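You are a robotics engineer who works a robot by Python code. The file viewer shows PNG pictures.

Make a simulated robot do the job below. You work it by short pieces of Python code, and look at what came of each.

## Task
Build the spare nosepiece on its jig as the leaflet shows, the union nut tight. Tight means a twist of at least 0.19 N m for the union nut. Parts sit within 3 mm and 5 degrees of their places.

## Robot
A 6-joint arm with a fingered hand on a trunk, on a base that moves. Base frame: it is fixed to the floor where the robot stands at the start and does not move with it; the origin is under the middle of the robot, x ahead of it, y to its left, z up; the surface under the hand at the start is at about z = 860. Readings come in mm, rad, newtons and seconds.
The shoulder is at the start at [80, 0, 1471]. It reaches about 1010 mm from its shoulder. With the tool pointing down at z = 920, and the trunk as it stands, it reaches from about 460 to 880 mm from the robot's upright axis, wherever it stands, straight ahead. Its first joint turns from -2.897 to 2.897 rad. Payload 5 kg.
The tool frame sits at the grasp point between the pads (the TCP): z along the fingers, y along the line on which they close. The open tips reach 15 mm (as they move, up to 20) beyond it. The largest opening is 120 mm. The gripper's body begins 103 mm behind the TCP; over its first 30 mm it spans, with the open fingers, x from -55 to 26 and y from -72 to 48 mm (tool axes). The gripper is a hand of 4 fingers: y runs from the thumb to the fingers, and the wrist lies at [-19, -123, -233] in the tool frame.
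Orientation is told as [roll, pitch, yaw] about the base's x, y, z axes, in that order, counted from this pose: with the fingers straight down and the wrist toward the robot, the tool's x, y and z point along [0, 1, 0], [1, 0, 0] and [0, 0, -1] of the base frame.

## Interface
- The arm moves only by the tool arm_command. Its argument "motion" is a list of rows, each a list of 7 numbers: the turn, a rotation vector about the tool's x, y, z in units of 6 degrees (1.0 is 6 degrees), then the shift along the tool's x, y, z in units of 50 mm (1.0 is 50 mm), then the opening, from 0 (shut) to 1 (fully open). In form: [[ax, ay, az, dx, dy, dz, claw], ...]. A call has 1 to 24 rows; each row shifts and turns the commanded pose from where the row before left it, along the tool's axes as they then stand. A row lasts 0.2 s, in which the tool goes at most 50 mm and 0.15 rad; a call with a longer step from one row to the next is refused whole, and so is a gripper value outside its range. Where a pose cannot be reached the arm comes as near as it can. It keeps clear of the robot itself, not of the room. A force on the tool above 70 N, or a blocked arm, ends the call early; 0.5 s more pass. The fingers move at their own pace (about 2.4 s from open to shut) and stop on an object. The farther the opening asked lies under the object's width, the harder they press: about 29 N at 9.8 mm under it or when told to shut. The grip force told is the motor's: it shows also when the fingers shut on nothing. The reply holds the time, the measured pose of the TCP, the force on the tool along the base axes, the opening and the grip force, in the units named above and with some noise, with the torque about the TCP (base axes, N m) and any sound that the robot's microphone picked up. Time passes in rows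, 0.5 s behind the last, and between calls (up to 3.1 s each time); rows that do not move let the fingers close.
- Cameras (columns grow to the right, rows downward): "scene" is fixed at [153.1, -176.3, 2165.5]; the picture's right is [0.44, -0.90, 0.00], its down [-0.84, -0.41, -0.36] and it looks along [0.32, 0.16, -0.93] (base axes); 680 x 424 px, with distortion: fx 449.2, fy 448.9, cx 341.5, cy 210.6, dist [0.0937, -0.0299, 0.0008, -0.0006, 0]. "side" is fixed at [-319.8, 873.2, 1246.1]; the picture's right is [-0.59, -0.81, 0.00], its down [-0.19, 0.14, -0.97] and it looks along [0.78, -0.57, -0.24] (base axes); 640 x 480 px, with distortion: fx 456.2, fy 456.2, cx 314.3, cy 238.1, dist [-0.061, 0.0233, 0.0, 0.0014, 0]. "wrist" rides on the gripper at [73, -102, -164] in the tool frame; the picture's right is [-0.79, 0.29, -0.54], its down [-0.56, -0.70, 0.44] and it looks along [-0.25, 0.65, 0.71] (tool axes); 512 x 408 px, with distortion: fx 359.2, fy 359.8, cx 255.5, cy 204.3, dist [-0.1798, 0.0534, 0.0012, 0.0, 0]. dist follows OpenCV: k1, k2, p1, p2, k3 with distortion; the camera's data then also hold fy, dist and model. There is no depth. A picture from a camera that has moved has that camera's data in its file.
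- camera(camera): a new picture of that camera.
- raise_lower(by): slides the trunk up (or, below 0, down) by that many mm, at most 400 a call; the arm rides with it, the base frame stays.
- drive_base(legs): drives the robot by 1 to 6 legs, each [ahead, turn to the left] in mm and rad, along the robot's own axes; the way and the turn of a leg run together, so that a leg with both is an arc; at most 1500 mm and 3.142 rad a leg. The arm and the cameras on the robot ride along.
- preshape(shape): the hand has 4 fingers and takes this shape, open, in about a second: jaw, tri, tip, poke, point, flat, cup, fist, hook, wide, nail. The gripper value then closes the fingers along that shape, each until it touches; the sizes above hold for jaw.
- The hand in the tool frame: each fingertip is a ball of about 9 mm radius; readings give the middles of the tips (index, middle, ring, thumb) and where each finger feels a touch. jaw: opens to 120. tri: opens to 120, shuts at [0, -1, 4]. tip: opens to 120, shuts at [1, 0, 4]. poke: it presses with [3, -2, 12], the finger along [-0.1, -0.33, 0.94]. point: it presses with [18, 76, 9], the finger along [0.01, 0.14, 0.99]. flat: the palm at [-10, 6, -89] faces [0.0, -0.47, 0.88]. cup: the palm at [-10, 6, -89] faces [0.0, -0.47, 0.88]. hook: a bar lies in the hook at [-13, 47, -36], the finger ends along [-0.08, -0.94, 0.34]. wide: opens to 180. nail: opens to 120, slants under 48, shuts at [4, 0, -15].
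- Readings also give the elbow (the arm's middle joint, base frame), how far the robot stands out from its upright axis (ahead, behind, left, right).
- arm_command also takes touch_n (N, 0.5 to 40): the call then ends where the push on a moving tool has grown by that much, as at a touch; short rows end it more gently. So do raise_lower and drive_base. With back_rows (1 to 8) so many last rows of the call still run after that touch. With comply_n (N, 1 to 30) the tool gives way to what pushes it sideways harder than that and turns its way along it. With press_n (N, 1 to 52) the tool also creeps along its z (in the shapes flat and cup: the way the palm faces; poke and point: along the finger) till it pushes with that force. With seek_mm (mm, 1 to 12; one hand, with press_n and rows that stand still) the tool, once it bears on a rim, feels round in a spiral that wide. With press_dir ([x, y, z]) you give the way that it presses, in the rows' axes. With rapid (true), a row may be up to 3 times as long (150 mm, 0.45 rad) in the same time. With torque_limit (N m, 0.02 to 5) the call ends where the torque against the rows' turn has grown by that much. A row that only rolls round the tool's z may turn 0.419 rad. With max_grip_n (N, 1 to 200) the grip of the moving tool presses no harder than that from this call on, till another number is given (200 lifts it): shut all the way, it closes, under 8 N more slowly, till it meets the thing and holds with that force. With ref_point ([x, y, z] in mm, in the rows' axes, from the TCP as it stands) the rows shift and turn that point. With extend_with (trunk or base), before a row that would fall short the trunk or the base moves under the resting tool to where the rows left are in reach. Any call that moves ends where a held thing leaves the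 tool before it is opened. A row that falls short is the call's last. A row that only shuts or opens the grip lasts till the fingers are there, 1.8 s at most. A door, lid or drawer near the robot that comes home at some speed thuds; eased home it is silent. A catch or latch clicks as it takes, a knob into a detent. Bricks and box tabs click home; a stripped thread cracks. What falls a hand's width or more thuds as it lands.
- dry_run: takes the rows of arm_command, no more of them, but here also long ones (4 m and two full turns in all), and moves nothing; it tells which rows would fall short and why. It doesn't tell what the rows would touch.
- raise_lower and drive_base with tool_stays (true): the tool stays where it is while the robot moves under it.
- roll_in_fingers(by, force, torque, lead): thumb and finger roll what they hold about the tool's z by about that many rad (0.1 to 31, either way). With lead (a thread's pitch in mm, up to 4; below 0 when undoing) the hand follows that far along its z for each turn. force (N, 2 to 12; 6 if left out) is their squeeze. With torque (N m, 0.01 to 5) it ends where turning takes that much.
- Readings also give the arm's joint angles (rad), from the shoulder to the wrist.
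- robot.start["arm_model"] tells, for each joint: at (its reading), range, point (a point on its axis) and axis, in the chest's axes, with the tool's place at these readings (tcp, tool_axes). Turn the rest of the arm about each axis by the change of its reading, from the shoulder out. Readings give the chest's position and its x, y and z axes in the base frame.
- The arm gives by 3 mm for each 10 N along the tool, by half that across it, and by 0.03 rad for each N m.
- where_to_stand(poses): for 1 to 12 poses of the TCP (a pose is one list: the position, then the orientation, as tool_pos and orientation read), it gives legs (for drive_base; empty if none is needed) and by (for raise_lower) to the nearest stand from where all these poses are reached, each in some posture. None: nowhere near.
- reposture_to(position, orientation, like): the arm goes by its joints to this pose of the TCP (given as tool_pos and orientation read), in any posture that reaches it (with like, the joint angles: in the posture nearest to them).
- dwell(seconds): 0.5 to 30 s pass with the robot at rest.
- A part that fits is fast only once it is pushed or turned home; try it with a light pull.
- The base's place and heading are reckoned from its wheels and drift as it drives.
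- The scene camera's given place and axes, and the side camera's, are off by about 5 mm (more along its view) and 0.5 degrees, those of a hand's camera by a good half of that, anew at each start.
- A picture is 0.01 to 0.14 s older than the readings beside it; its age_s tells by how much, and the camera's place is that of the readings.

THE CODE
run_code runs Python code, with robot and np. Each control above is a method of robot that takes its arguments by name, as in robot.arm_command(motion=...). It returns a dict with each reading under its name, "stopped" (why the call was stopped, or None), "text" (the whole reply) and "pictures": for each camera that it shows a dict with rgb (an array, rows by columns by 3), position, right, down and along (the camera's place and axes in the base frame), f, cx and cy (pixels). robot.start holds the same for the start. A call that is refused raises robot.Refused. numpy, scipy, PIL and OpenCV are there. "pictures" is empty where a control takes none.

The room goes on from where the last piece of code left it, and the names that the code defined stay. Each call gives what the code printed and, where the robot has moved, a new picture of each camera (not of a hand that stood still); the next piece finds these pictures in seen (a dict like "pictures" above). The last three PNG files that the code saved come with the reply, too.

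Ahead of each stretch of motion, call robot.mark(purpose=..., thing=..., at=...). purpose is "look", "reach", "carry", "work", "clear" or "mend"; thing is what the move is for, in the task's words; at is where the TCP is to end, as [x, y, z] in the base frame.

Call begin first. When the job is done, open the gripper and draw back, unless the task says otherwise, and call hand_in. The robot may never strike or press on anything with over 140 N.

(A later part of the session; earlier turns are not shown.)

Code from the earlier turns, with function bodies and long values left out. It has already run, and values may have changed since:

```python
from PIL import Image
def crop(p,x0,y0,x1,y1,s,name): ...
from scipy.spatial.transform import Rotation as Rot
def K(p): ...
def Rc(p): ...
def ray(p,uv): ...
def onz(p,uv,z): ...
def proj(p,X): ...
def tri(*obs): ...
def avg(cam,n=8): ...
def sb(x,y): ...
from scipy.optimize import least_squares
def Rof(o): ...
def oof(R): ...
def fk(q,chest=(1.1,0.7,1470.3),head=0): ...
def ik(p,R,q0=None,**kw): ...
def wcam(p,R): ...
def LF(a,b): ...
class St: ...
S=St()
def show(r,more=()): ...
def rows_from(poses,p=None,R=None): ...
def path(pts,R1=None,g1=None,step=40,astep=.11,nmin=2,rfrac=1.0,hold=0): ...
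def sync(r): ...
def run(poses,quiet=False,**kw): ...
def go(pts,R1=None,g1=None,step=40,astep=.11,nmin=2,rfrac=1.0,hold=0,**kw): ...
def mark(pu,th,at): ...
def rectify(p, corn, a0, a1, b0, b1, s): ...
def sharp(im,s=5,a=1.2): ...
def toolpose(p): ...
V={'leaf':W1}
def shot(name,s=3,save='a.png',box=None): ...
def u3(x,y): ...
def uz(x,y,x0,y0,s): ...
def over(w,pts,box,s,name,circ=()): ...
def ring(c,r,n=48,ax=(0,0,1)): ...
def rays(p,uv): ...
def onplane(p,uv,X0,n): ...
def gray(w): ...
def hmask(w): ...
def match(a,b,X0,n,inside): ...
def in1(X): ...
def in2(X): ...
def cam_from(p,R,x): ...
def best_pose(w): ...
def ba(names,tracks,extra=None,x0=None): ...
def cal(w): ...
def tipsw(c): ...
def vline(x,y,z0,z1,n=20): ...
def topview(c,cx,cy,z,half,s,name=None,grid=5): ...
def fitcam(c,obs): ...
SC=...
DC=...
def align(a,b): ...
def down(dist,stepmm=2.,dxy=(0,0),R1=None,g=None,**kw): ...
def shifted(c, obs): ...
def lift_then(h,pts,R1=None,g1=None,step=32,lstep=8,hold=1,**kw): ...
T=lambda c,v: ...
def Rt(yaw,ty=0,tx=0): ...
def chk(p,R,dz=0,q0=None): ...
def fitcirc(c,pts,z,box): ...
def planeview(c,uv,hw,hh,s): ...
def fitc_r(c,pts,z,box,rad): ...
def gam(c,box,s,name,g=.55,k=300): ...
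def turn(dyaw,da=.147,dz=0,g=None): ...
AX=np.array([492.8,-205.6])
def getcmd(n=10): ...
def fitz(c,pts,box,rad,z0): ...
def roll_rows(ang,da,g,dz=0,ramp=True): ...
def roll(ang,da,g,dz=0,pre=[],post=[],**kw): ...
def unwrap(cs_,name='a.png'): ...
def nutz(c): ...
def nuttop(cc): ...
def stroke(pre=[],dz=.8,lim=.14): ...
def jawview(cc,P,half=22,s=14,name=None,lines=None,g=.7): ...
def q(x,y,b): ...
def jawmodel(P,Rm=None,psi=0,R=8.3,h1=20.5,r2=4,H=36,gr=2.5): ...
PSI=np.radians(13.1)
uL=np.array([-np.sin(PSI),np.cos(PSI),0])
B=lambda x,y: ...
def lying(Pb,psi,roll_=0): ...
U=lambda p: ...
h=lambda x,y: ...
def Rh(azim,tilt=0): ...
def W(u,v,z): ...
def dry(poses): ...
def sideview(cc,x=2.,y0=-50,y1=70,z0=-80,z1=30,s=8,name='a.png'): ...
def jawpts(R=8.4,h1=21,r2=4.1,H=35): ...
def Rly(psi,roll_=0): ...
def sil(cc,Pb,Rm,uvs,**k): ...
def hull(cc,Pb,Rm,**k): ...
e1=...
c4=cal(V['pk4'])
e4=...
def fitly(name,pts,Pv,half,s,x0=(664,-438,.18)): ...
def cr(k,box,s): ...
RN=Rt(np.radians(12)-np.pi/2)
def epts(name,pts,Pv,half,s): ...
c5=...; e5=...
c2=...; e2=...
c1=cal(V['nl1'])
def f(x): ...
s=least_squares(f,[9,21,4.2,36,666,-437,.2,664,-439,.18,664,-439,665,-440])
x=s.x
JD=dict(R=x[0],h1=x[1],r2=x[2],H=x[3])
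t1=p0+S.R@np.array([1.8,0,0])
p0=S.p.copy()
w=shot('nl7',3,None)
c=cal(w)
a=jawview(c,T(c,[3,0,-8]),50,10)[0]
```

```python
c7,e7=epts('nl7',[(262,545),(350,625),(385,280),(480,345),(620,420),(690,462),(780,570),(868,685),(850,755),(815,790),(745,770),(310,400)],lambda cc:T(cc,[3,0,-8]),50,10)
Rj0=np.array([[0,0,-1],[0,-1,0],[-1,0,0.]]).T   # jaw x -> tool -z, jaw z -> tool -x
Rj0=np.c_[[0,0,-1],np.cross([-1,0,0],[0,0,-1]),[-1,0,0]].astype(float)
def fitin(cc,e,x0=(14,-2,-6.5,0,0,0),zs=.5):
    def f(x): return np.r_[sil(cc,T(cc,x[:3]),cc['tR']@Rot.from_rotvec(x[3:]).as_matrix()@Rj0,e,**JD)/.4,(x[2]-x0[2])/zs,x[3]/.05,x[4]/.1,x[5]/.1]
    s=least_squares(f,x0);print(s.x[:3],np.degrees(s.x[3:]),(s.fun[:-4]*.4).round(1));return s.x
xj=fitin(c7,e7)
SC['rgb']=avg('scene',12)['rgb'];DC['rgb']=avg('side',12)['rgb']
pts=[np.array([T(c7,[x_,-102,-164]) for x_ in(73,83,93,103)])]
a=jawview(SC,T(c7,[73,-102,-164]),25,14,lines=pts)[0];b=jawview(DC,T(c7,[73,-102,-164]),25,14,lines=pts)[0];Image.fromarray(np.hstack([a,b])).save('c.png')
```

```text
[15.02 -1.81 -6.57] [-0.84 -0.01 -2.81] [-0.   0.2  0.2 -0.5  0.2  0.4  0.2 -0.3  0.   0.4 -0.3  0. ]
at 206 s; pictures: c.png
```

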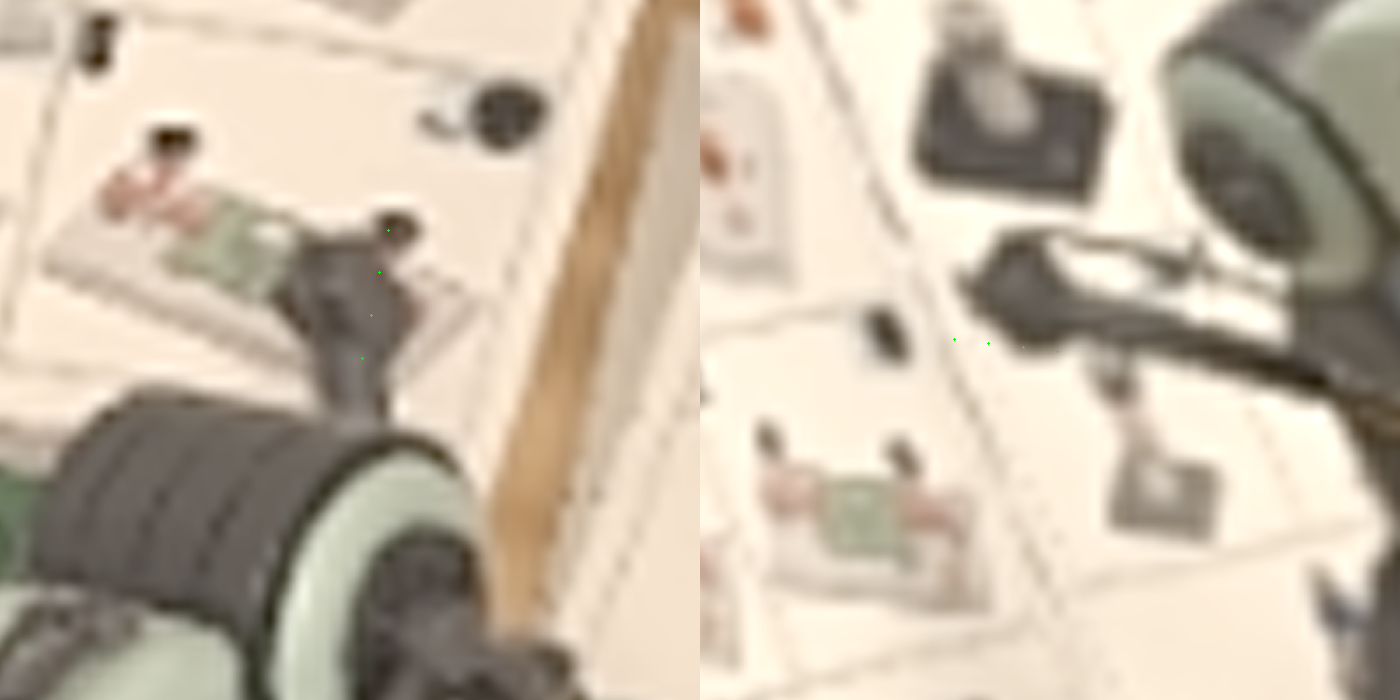

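```python
AX2=np.array(AX[:2],float)
def Rjw(psi): return Rot.from_euler('z',psi).as_matrix()
def toolfor(xj,base,psi):
    Rt_=Rjw(psi)@(Rot.from_rotvec(xj[3:]).as_matrix()@Rj0).T;return np.array(base)-Rt_@xj[:3],Rt_
pL,RLv=toolfor(xj,np.r_[AX2,959]+uL*15,PSI+np.pi/2)
print(pL,RLv.round(2))
mark('carry','left jaw',pL)
r=robot.raise_lower(by=95);S.r=r;show(r);S.p=S.p+[0,0,95];print(S.p)
ps=path([[690,-235,1005],[540,-160,1012],pL],RLv,step=26,astep=.11,rfrac=.9)
print(len(ps))
for p_,R_,g_ in ps[::3]+ps[-1:]:
    print(U(p_),'cam',U(p_+R_@[85,-112,-175]),'wr',U(p_+R_@[-19,-123,-233]))
dry(ps[1::2]+[toolfor(xj,np.r_[AX2,946],PSI+np.pi/2)+(0,),toolfor(xj,np.r_[AX2,960]+uL*40,PSI+np.pi/2)+(0,)])
```

```text
[ 491.85 -197.19  974.09] [[ 0.05  0.98  0.21]
 [ 0.01  0.21 -0.98]
 [-1.    0.05 -0.  ]]
stopped=None; t=208.0; tool_pos=[732.1, -276.0, 953.5]; orientation=[-0.005, -0.001, -1.358]; contact_force=[-0.8, -0.5, -0.1]; moment=[0.05, -0.03, -0.01]; finger_gap=11.1; grasp_force=4.6; fingertips=[[4.8, 13.3, -15.4], [-11.2, -2.7, -68.0], [-32.4, -4.9, -77.3], [2.7, -18.2, -15.8]]
   | touch: [[-1.4, 7.6, -8.0], -, -, [-2.3, -11.0, -6.6]]
[ 733.1 -276.6  957.2]
27
(650.7, -434.6, 958.1) cam (737.0, -321.2, 1131.6) wr (633.1, -308.4, 1189.5)
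(642.3, -421.6, 970.5) cam (732.3, -285.9, 1125.0) wr (633.0, -276.3, 1190.9)
(622.9, -395.3, 991.8) cam (709.9, -220.9, 1103.3) wr (622.0, -214.3, 1184.2)
(595.2, -367.3, 1003.2) cam (664.1, -162.8, 1064.9) wr (591.1, -154.2, 1159.2)
(564.6, -340.4, 1007.8) cam (601.9, -119.4, 1019.9) wr (545.1, -104.0, 1124.0)
(532.4, -314.8, 1009.0) cam (528.1, -92.7, 976.7) wr (487.2, -66.2, 1085.9)
(497.2, -294.0, 1006.1) cam (445.0, -86.3, 938.8) wr (418.2, -45.5, 1048.0)
(460.1, -292.3, 991.4) cam (358.6, -113.1, 902.2) wr (342.7, -56.2, 1006.1)
(438.7, -301.6, 977.0) cam (333.6, -125.0, 886.7) wr (318.3, -66.8, 990.1)
(434.4, -303.5, 974.1) cam (329.2, -126.9, 883.8) wr (314.0, -68.8, 987.2)
every row is in reach
fingertips at the last pose, as now bent (base frame): [[495.0, -155.0, 968.0], [468.0, -107.0, 984.0], [462.0, -99.0, 1006.0], [465.0, -160.0, 969.0]]
at 208 s; pictures: scene, wrist, side
```

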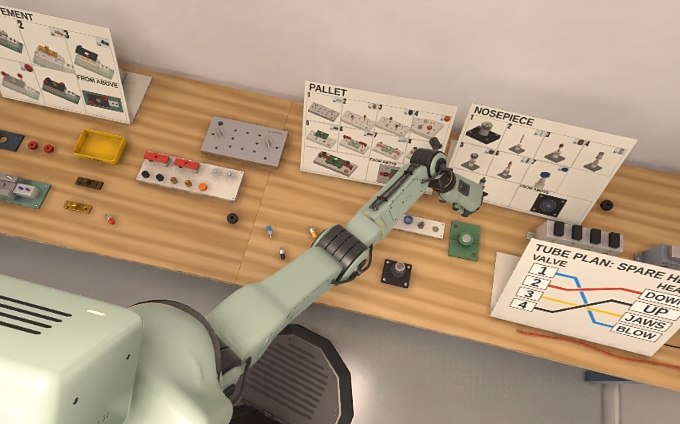

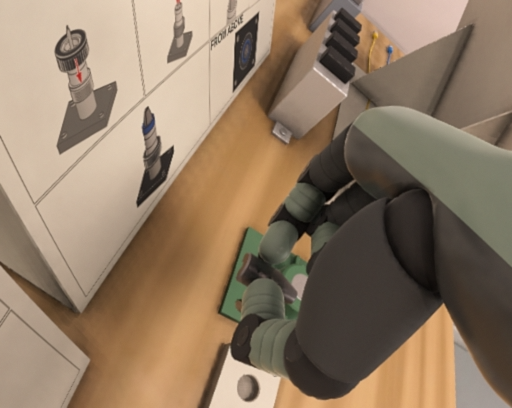

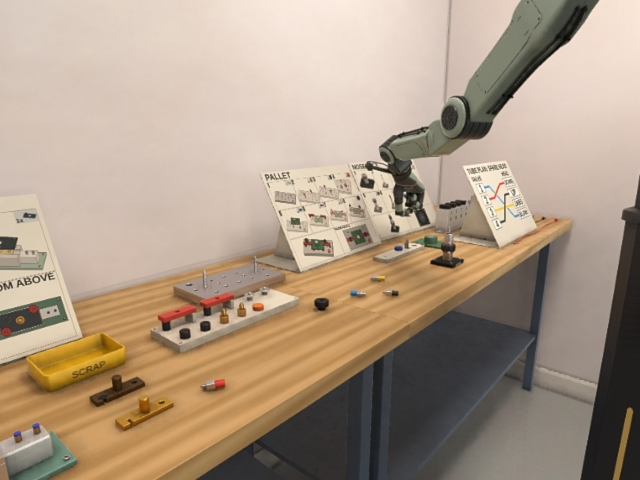

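```python
sync(S.r);S.p=np.array([732.1,-275.7,953.0])
ps=path([[690,-235,1003],[535,-155,1010],pL+[0,0,2]],RLv,step=26,astep=.122,rfrac=.92)
print(len(ps),max(np.linalg.norm(np.array(rows_from(ps))[:,:3],axis=1))*np.radians(6))
assert len(ps)<=24
r=run(ps)
w=shot('lv1',3,'a.png');c=cal(w);print(c['tp'],c['tR'].round(3))
a=jawview(c,T(c,[3,0,-8]),50,10,lines=[hull(c,T(c,xj[:3]),c['tR']@Rot.from_rotvec(xj[3:]).as_matrix()@Rj0,**JD)])[0];Image.fromarray(a).save('b.png')
```

```text
23 0.12023146891033025
stopped=stopped in row 5: the held thing left the tool; the commanded pose is now the measured one; t=209.3; tool_pos=[722.8, -265.6, 965.8]; orientation=[-0.091, -0.09, -1.265]; contact_force=[0.1, 0.2, -1.4]; moment=[0.02, -0.02, 0.0]; finger_gap=0.0; grasp_force=0.0; fingertips=[[5.4, 7.2, -13.8], [-11.1, -4.0, -54.0], [-32.8, -8.4, -66.4], [3.3, -9.8, -16.8]]
   | joints allow a turn about the tool's z of: [0.349, -1.92]
   | heard: thud
   | stopped in row 5: the held thing left the tool; the commanded pose is now the measured one
   cmd [ 722.8 -265.6  965.8] [-0.091, -0.09, -1.265]
[ 722.79 -267.65  965.01] [[ 0.95  0.3  -0.06]
 [ 0.29 -0.95 -0.12]
 [-0.09  0.09 -0.99]]
at 209 s; pictures: scene, wrist, side, a.png, b.png
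```

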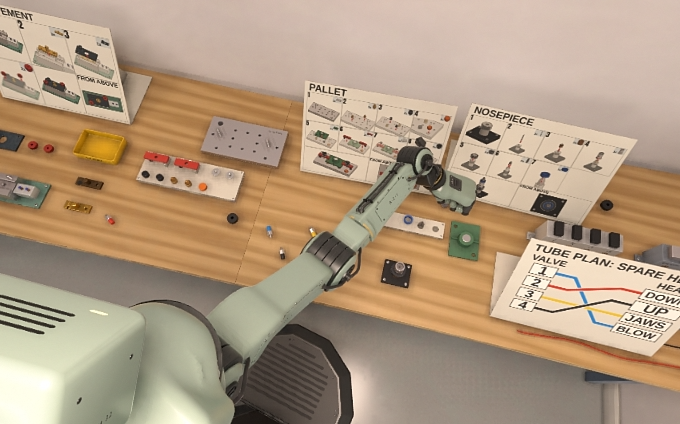

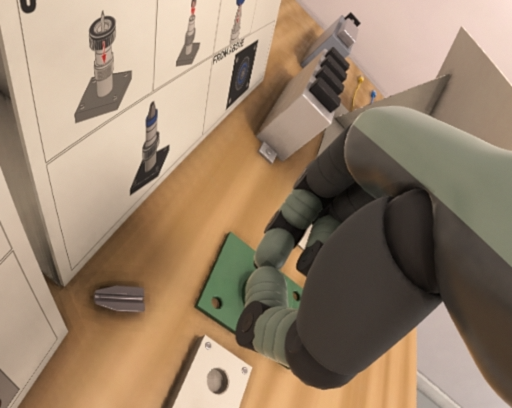

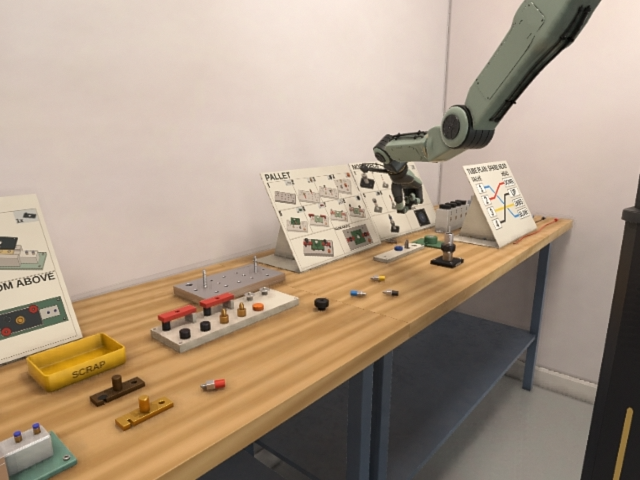

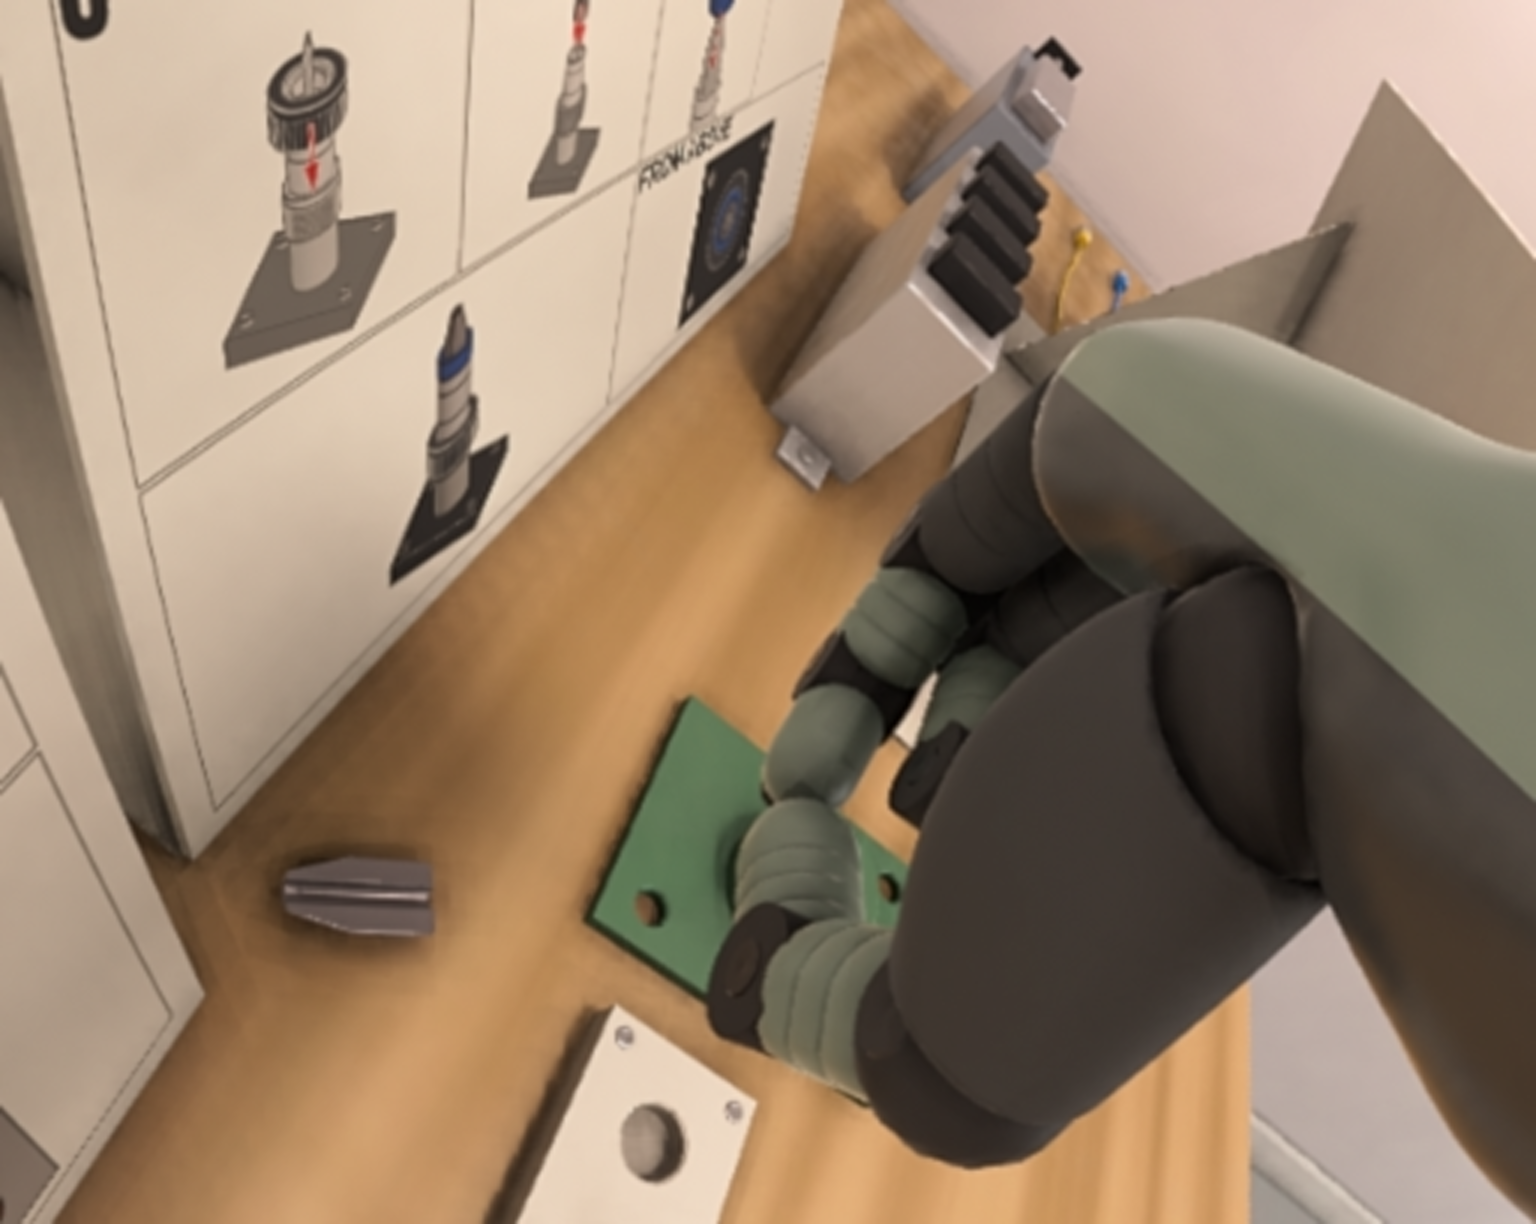

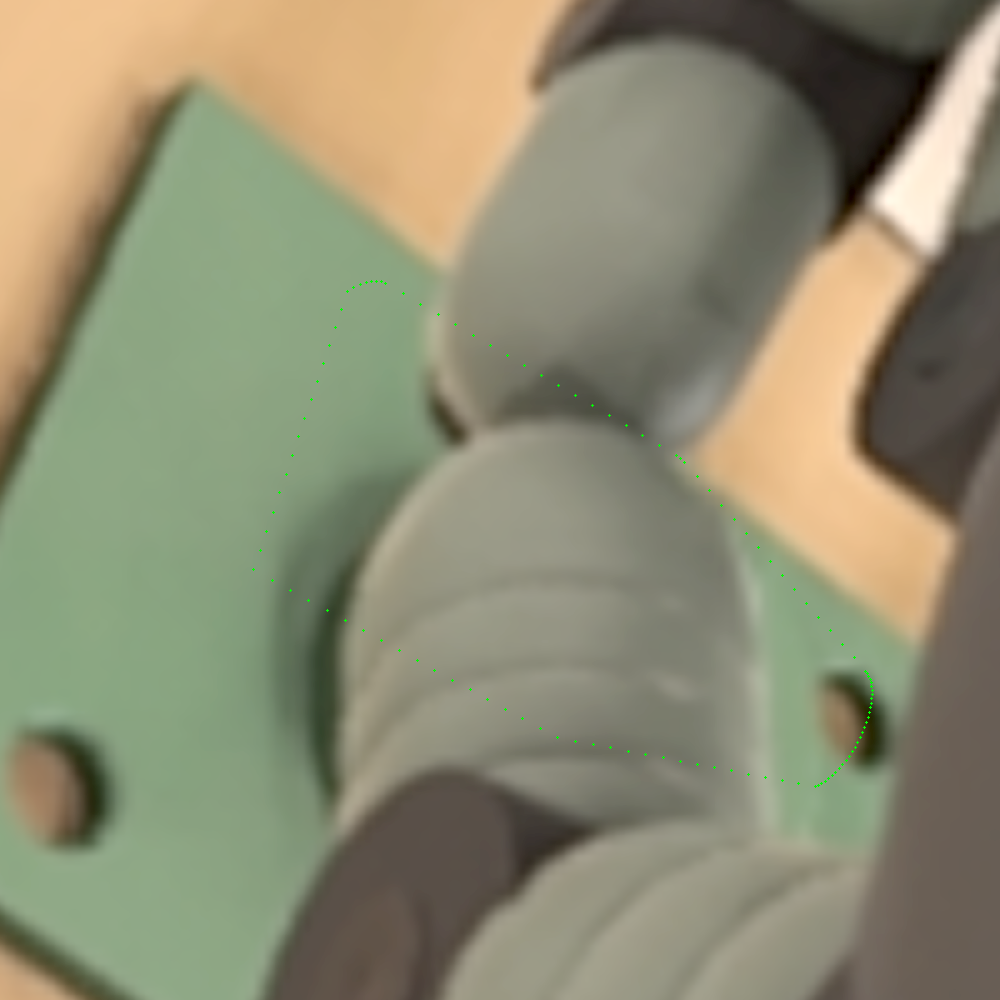

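```python
c=cal(V['lv1'])
Pj=onz(c,u3(362,895),868.9);print(U(Pj))
for n,p,z in [('tip',(285,892),868.9),('base',(432,897),868.9),('pal',(205,995),860),('nose',(190,862),860),('tray',(615,1008),872),('tray',(757,1103),872),('green',(590,917),865),('green',(692,697),865)]: print(n,U(onz(c,u3(*p),z)))
a,oj=jawview(c,Pj,32,15);Image.fromarray(a).save('b.png');print(oj)
for k in ['nut10','nut12','ns1','ns3','tight']:
    r=V[k].get('r');print(k,[l for l in r['text'].split('\n') if l.startswith(('t:','finger_gap','grasp_force','shape','touch','moment'))])
```

```text
(687.0, -413.2, 868.9)
tip (701.9, -402.7, 868.9)
base (672.6, -423.5, 868.9)
pal (702.2, -376.5, 860.0)
nose (722.4, -398.5, 860.0)
tray (617.7, -426.6, 872.0)
tray (567.7, -427.4, 872.0)
green (632.2, -447.8, 865.0)
green (634.2, -534.2, 865.0)
(88, 266, 15)
nut10 ['t: 106.6', 'moment: [-0.02, -0.01, 0.01]', 'finger_gap: 56.1', 'grasp_force: 0.1', 'shape: tri']
nut12 ['t: 115.4', 'moment: [-0.02, -0.01, 0.0]', 'finger_gap: 47.4', 'grasp_force: 0.1', 'shape: tri']
ns1 ['t: 127.7', 'moment: [0.01, 0.03, 0.02]', 'finger_gap: 31.2', 'grasp_force: 9.9', 'shape: tri', 'touch: [[9.0, 18.0, 5.4], [-8.0, 18.0, 5.2], -, [-0.8, -20.2, 4.8]]']
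ns3 ['t: 144.0', 'moment: [-0.01, -0.01, 0.0]', 'finger_gap: 35.2', 'grasp_force: 6.6', 'shape: tri', 'touch: [[8.1, 19.5, 6.0], [-6.8, 19.2, 4.0], -, [-1.3, -19.9, 3.2]]']
tight ['t: 158.6', 'moment: [-0.01, 0.0, 0.35]', 'finger_gap: 31.2', 'grasp_force: 20.2', 'shape: tri', 'touch: [[9.2, 18.7, 4.3], [-10.2, 18.3, 3.8], -, [-0.6, -19.5, 2.8]]']
at 209 s; pictures: b.png
```

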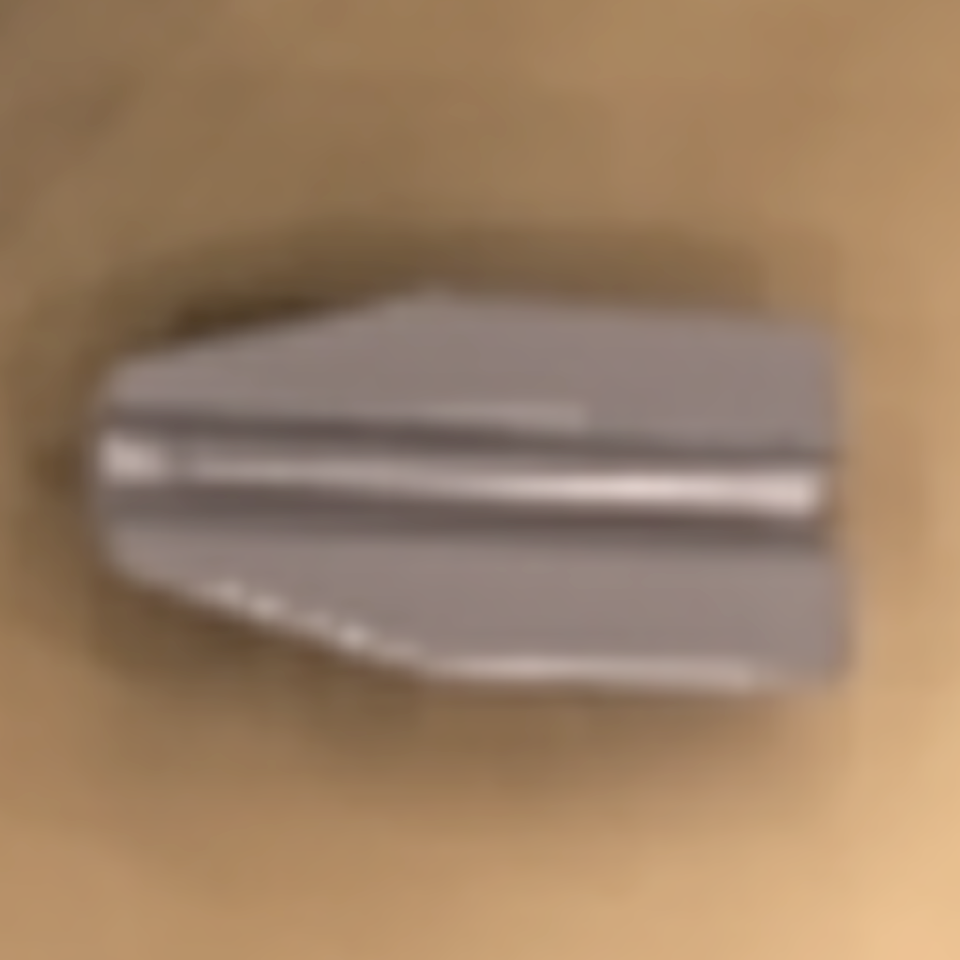

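```python
Q=np.array([onz(c,uz(x,y,*oj),868.8) for x,y in[(838,318),(852,688),(435,288),(425,680),(100,370),(103,565)]])
bs,sh,tp_=Q[:2].mean(0),Q[2:4].mean(0),Q[4:].mean(0)
print([round(np.linalg.norm(Q[i]-Q[i+1]),1) for i in(0,2,4)],np.linalg.norm(sh-bs),np.linalg.norm(tp_-bs))
d_=(tp_-bs)/np.linalg.norm(tp_-bs);al=np.arctan2(d_[1],d_[0]);print(np.degrees(al),U(bs),U(tp_))
def clear(p,R,g=28):
    # clearance of hand points to the two boards and the bench
    pts={'cam':[95,-112,-177],'cam2':[80,-125,-190],'cam3':[85,-90,-165],'idx':[14,45,-40],'idxT':[12,g/2+18,-12],'thb':[29,-50,-70],'thbT':[12,-g/2-20,-14],'mid':[-20,20,-28],'ring':[-41,20,-38],'lit':[-60,20,-45],'wr':[30,-123,-233],'wr2':[-19,-173,-233],'palm':[29,48,-110]}
    o={}
    for k,v in pts.items():
        X=p+R@np.array(v,float);u_,v_,z_=U(X);ub=(702 if v_>-385 else 722)+.555*(z_-860)
        o[k]=(round((ub-u_)*.874),round(z_-860))
    return o
RN=Rt(al-np.pi/2);pp=bs+d_*13.5-RN@[3.5,-1.5,0];pp[2]=854
print(pp,oof(RN),clear(pp,RN));print(chk(pp,RN,85),chk(pp,RN,-10),sep='\n')
for yaw in(-.2,0.0,.23):
  R2=Rt(yaw,np.radians(-50));print(R2[:,2].round(2),R2[:,0].round(2))
  p2=W(652,-285,868.9)-R2@[3.5,-1.5,-14.5];print(clear(p2,R2));print(chk(p2,R2,85),chk(p2,R2,-10),sep='\n')
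```

```text
[np.float64(18.4), np.float64(18.7), np.float64(9.0)] 20.910217069721725 36.386175895013324
47.777299470452775 (672.3, -423.4, 868.8) (702.3, -402.7, 868.8)
[ 758.66 -253.64  854.  ] [ 0.    0.   -0.74] {'cam': (88, 171), 'cam2': (112, 184), 'cam3': (79, 159), 'idx': (20, 34), 'idxT': (14, 6), 'thb': (53, 64), 'thbT': (30, 8), 'mid': (51, 22), 'ring': (70, 32), 'lit': (88, 39), 'wr': (168, 227), 'wr2': (228, 227), 'palm': (41, 104)}
q=[ 0.32  0.81  0.    0.21 -0.58 -0.45  0.87] e=0.055 elbow=[ 386.  -99. 1302.] wrist=[ 641. -183. 1090.]
q=[ 0.31  0.62  0.    0.88 -0.32 -0.92  0.54] e=0.000 elbow=[ 335.  -82. 1151.] wrist=[ 655. -185. 1087.]
[-0.15 -0.75 -0.64] [ 0.13  0.63 -0.77]
{'cam': (86, 43), 'cam2': (106, 63), 'cam3': (74, 43), 'idx': (6, 17), 'idxT': (16, 1), 'thb': (73, 25), 'thbT': (69, 2), 'mid': (46, 36), 'ring': (59, 58), 'lit': (70, 77), 'wr': (136, 129), 'wr2': (205, 167), 'palm': (-4, 51)}
q=[-0.08  0.64  0.    0.33 -1.32 -0.89  0.84] e=0.000 elbow=[ 354.   23. 1252.] wrist=[ 611.   44. 1027.]
q=[-0.08  0.41  0.    1.05 -1.02 -1.09  0.3 ] e=0.000 elbow=[ 278.   17. 1103.] wrist=[ 611.   44. 1027.]
[ 0.   -0.77 -0.64] [ 0.    0.64 -0.77]
{'cam': (122, 43), 'cam2': (143, 63), 'cam3': (107, 43), 'idx': (7, 17), 'idxT': (15, 1), 'thb': (85, 25), 'thbT': (71, 2), 'mid': (44, 36), 'ring': (56, 58), 'lit': (66, 77), 'wr': (173, 129), 'wr2': (240, 167), 'palm': (8, 51)}
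q=[-0.04  0.42  0.    0.73 -1.22 -0.75  0.52] e=0.000 elbow=[ 284.   10. 1200.] wrist=[ 578.   23. 1027.]
q=[-0.04  0.31  0.    1.21 -0.92 -0.93  0.09] e=0.000 elbow=[ 241.    8. 1084.] wrist=[ 578.   23. 1027.]
[ 0.17 -0.75 -0.64] [-0.15  0.63 -0.77]
{'cam': (161, 43), 'cam2': (182, 63), 'cam3': (142, 43), 'idx': (11, 17), 'idxT': (15, 1), 'thb': (98, 25), 'thbT': (73, 2), 'mid': (42, 36), 'ring': (53, 58), 'lit': (62, 77), 'wr': (213, 129), 'wr2': (275, 167), 'palm': (25, 51)}
q=[ 0.02  0.3   0.    0.92 -1.09 -0.52  0.22] e=0.000 elbow=[ 240.   -3. 1179.] wrist=[ 547.   -9. 1027.]
q=[ 0.02  0.22  0.    1.33 -0.73 -0.73 -0.22] e=0.000 elbow=[ 208.   -2. 1072.] wrist=[ 547.   -9. 1027.]
at 209 s; pictures: none, as the robot has not moved
```

```python
JD=dict(R=9.15,h1=20.7,r2=4.4,H=36.3)
mark('mend','fallen jaw',pp)
r=go([pp+[0,0,118]],RN,30/120,step=20,quiet=True)
r=robot.raise_lower(by=-95);S.r=r;show(r);S.p=S.p-[0,0,95]
w=shot('fu1',3,'a.png');c=cal(w);print(c['tp'],S.p)
a,oj=jawview(c,Pj,36,13);Image.fromarray(a).save('b.png');print(oj)
```

```text
stopped=None; t=212.8; tool_pos=[756.9, -253.4, 878.7]; orientation=[0.0, -0.001, -0.74]; contact_force=[0.1, 0.3, 0.2]; moment=[-0.03, -0.03, 0.01]; finger_gap=29.3; grasp_force=0.1; fingertips=[[3.1, 24.4, -14.7], [-11.1, -4.0, -54.0], [-32.8, -8.4, -66.4], [2.5, -25.5, -16.5]]
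[ 757.68 -255.11  878.63] [ 758.66 -253.64  877.  ]
(198, 244, 13)
at 213 s; pictures: scene, wrist, side, a.png, b.png
```

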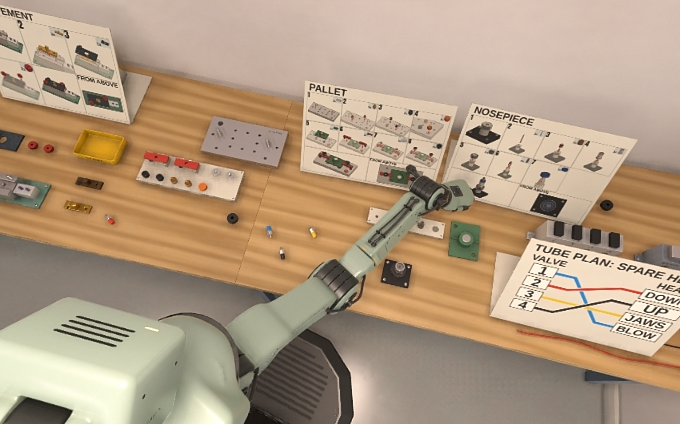

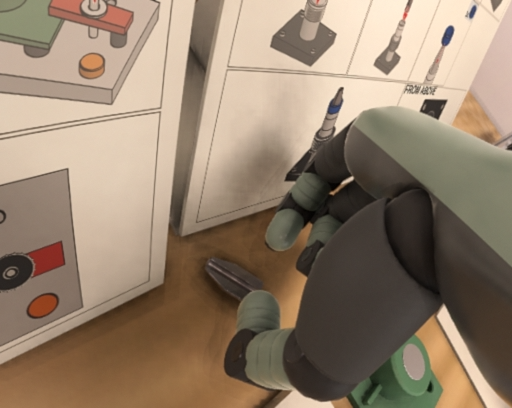

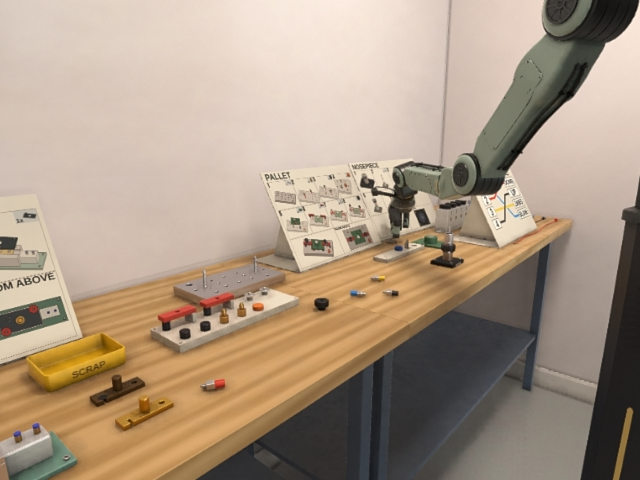

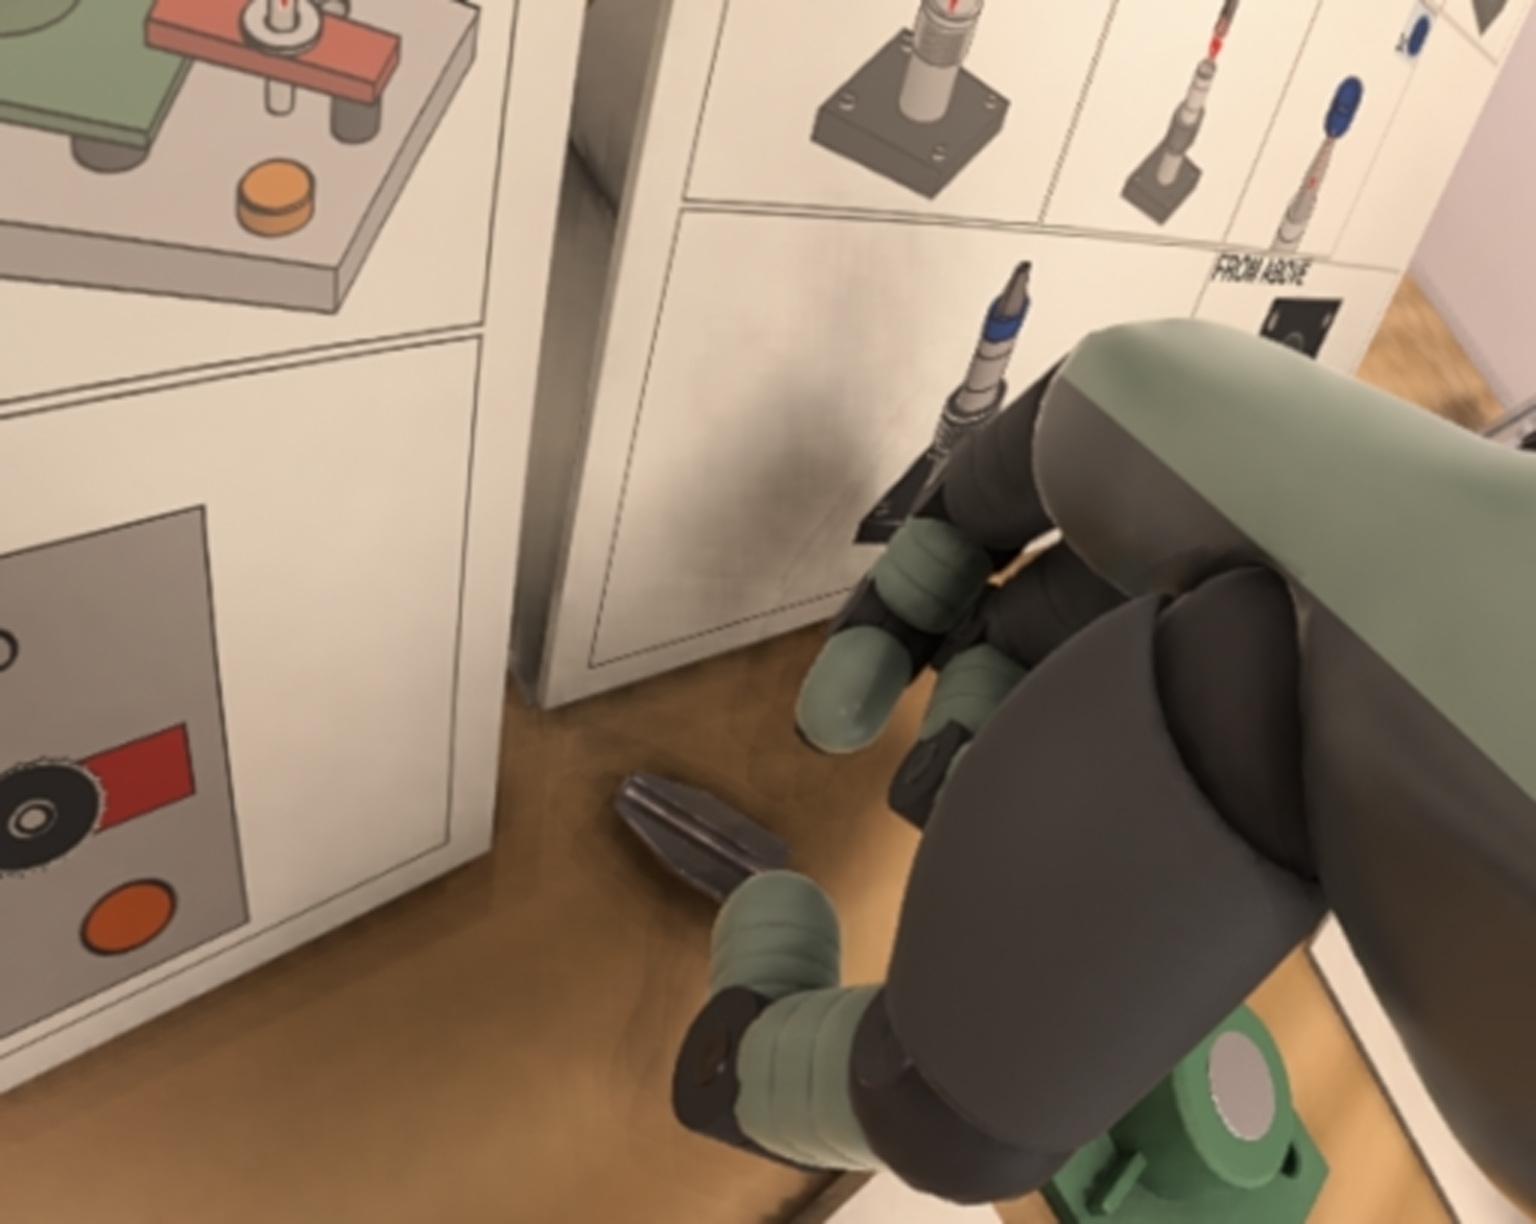

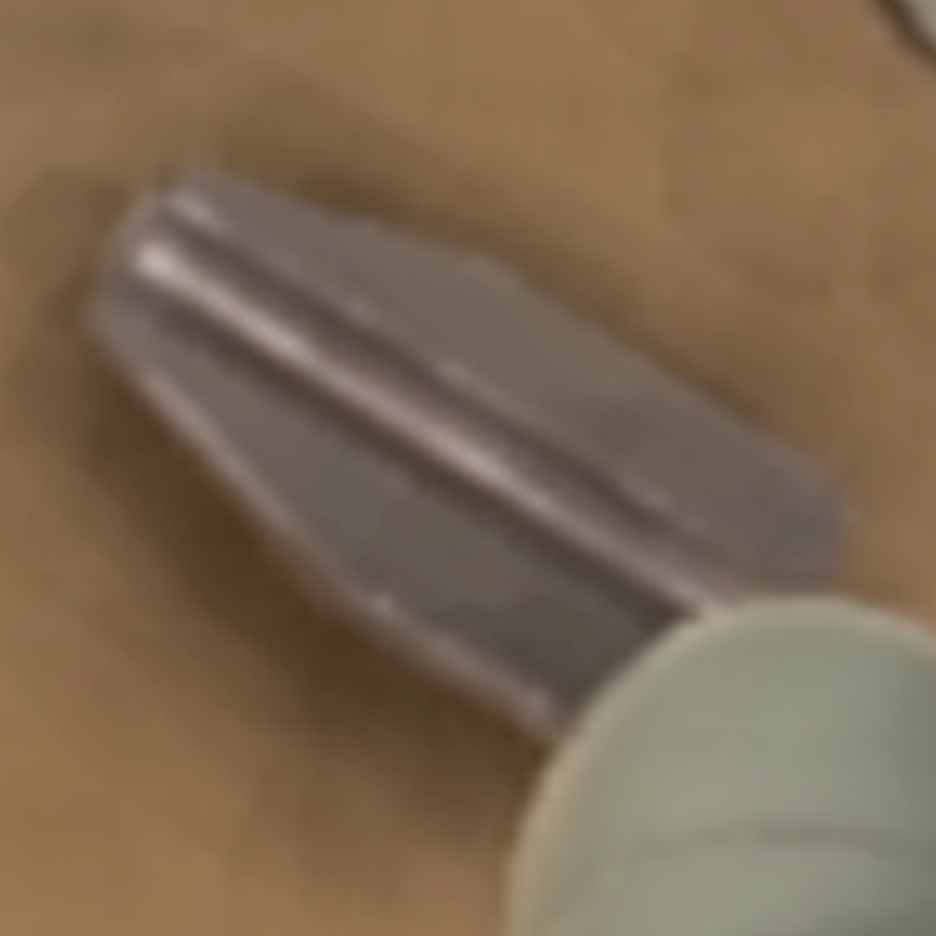

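```python
def Rup(al):
    z=np.array([np.cos(al),np.sin(al),0]);x=np.array([0,0,-1.]);return np.c_[x,np.cross(z,x),z]
e=np.array([uz(x,y,*oj) for x,y in[(180,160),(330,212),(490,260),(650,365),(800,460),(850,515),(835,580),(125,225),(88,310),(200,465),(330,605),(440,675),(550,738)]])
s=least_squares(lambda x:sil(c,np.r_[x[:2],869.1],Rup(x[2]),e,**JD),[bs[0],bs[1],al]);x=s.x;print(x,np.degrees(x[2]),s.fun.round(1),bs)
JB=np.r_[x[:2],869.1];al=x[2]
print('in tool',c['tR'].T@(JB-c['tp']))
a=jawview(c,Pj,36,13,lines=[hull(c,JB,Rup(al),**JD)])[0];Image.fromarray(a).save('b.png')
print(U(onz(c,u3(490,848),860)),U(onz(c,u3(545,708),860)),U(onz(c,u3(820,632),860)))
```

```text
[ 751.06 -260.62    0.82] 46.9691401505653 [ 0.2 -0.2 -0.1 -0.4 -0.3 -0.1  0.4  0.2 -0.1  0.2 -0.3 -0.2 -0.5] [ 750.82 -260.04  868.8 ]
in tool [-8.53 -1.21  9.52]
(704.2, -377.9, 860.0) (724.5, -401.6, 860.0) (717.2, -478.7, 860.0)
at 213 s; pictures: b.png
```

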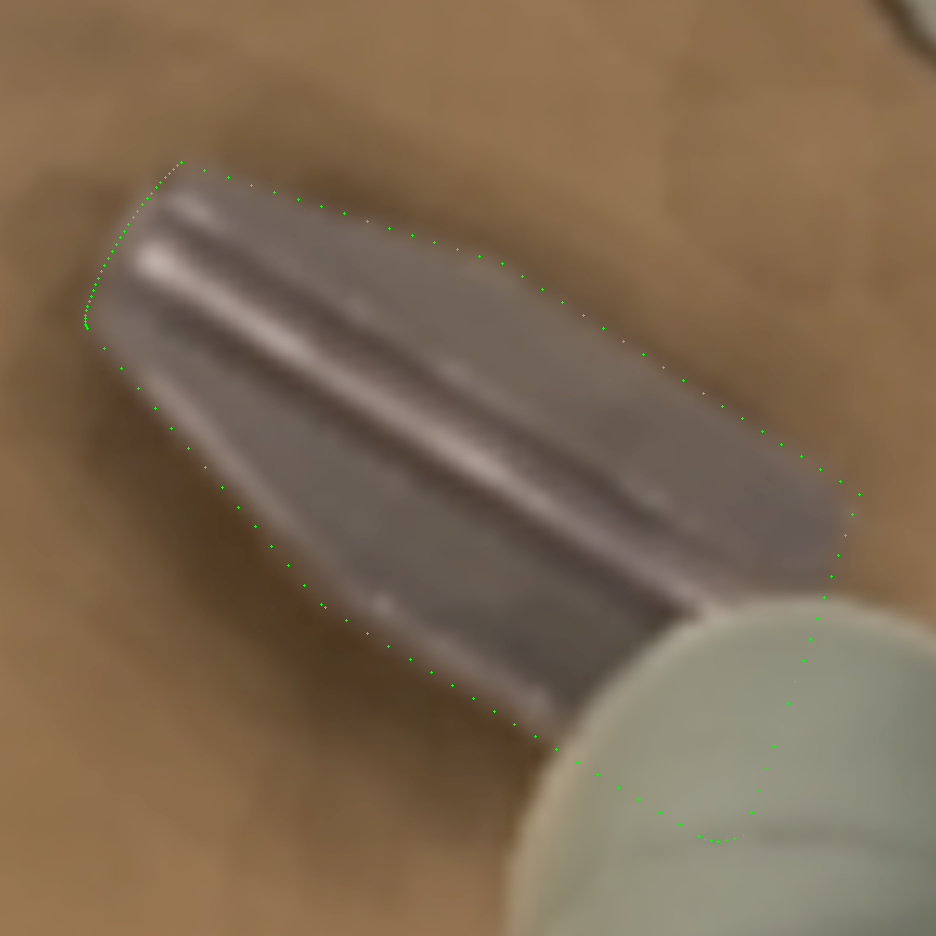

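```python
RN=Rt(al-np.pi/2)
t1=S.p+RN@np.array([1.8,0,0]);t1[2]=856.5
mark('reach','fallen jaw',t1-[0,0,2])
r=go([t1],RN,step=7,quiet=True)
r=run([(S.p,S.R,S.g)]*5,press_n=2.5)
r=run([(S.p,S.R,0)]*2,press_n=2,max_grip_n=3)
w=shot('fu2',3,None);c=cal(w)
a,oj=jawview(c,T(c,[3,0,-12]),50,10);Image.fromarray(a).save('b.png')
```

```text
stopped=None; t=215.1; tool_pos=[758.6, -254.2, 854.5]; orientation=[-0.001, -0.004, -0.749]; contact_force=[-0.3, 0.3, 2.5]; moment=[0.01, -0.03, -0.03]; finger_gap=29.9; grasp_force=0.1; fingertips=[[3.7, 24.2, -14.7], [-11.1, -4.0, -54.0], [-32.8, -8.4, -66.4], [2.5, -25.5, -16.5]]
   | mean force: [-0.09, -0.22, 0.98]
   | touch: [[7.8, 19.3, -6.0], -, -, [3.0, -24.8, -6.3]]
   | joints allow a turn about the tool's z of: [0.524, -1.047]
   cmd [ 758.6 -254.2  854.5] [-0.001, -0.004, -0.749]
stopped=None; t=216.0; tool_pos=[757.2, -253.9, 852.8]; orientation=[-0.001, -0.004, -0.749]; contact_force=[0.6, -0.7, 2.9]; moment=[0.01, -0.05, -0.04]; finger_gap=16.7; grasp_force=1.3; fingertips=[[4.9, 14.8, -14.8], [-11.1, -4.0, -54.0], [-32.8, -8.4, -66.4], [2.2, -18.5, -15.8]]
   | mean force: [0.68, -0.68, 2.56]
   | touch: [[7.9, 9.0, -7.8], -, -, [2.9, -9.9, -13.6]]
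   | joints allow a turn about the tool's z of: [0.524, -1.047]
   cmd [ 757.2 -253.9  852.8] [-0.001, -0.004, -0.749]
at 216 s; pictures: scene, wrist, side, b.png
```

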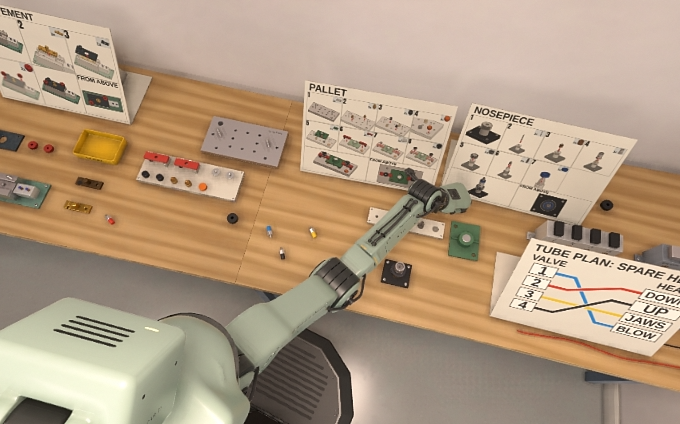

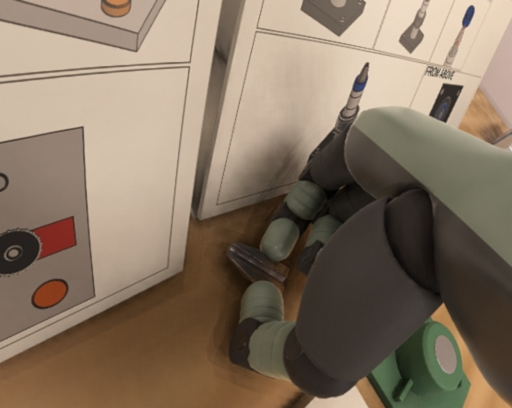

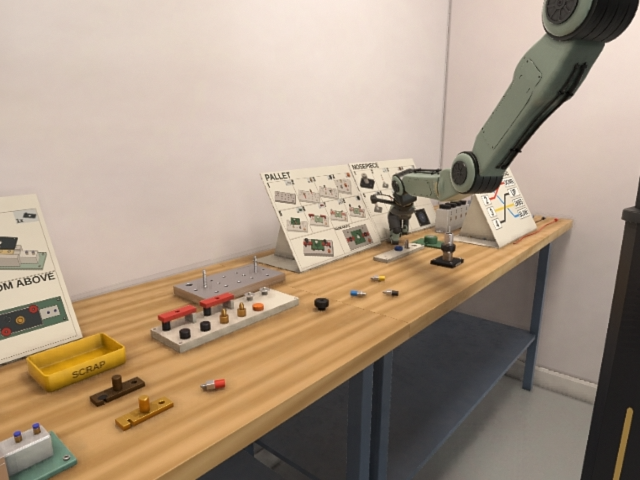

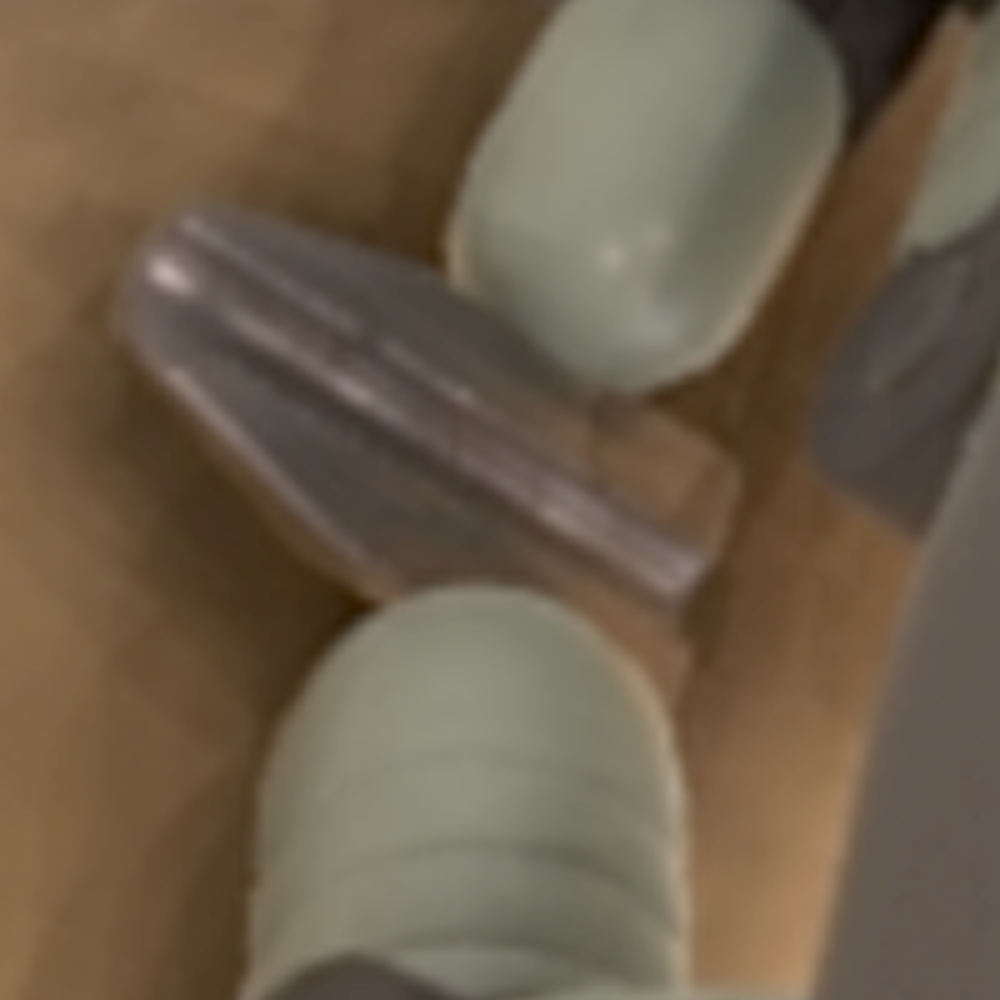

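```python
mark('carry','fallen jaw',S.p+[0,0,4])
p0=S.p.copy()
r=run([(p0,S.R,0),(p0+[0,0,2],S.R,0),(p0+[0,0,4],S.R,0),(p0+[0,0,5.5],S.R,0)])
w=shot('fu3',3,None);c=cal(w)
a,oj=jawview(c,T(c,[3,0,-12]),50,10);Image.fromarray(a).save('b.png')
```

```text
stopped=None; t=217.1; tool_pos=[758.3, -253.0, 857.9]; orientation=[-0.001, -0.002, -0.749]; contact_force=[0.4, 0.2, 0.0]; moment=[0.02, 0.0, -0.02]; finger_gap=13.9; grasp_force=3.0; fingertips=[[4.8, 14.5, -14.7], [-11.4, -4.5, -62.3], [-32.9, -6.9, -71.5], [2.8, -19.9, -16.3]]
   | touch: [[3.8, 7.1, -14.4], -, -, [2.9, -10.8, -13.7]]
   | joints allow a turn about the tool's z of: [0.524, -1.047]
   cmd [ 757.2 -253.9  858.3] [-0.001, -0.004, -0.749]
at 217 s; pictures: scene, wrist, side, b.png
```

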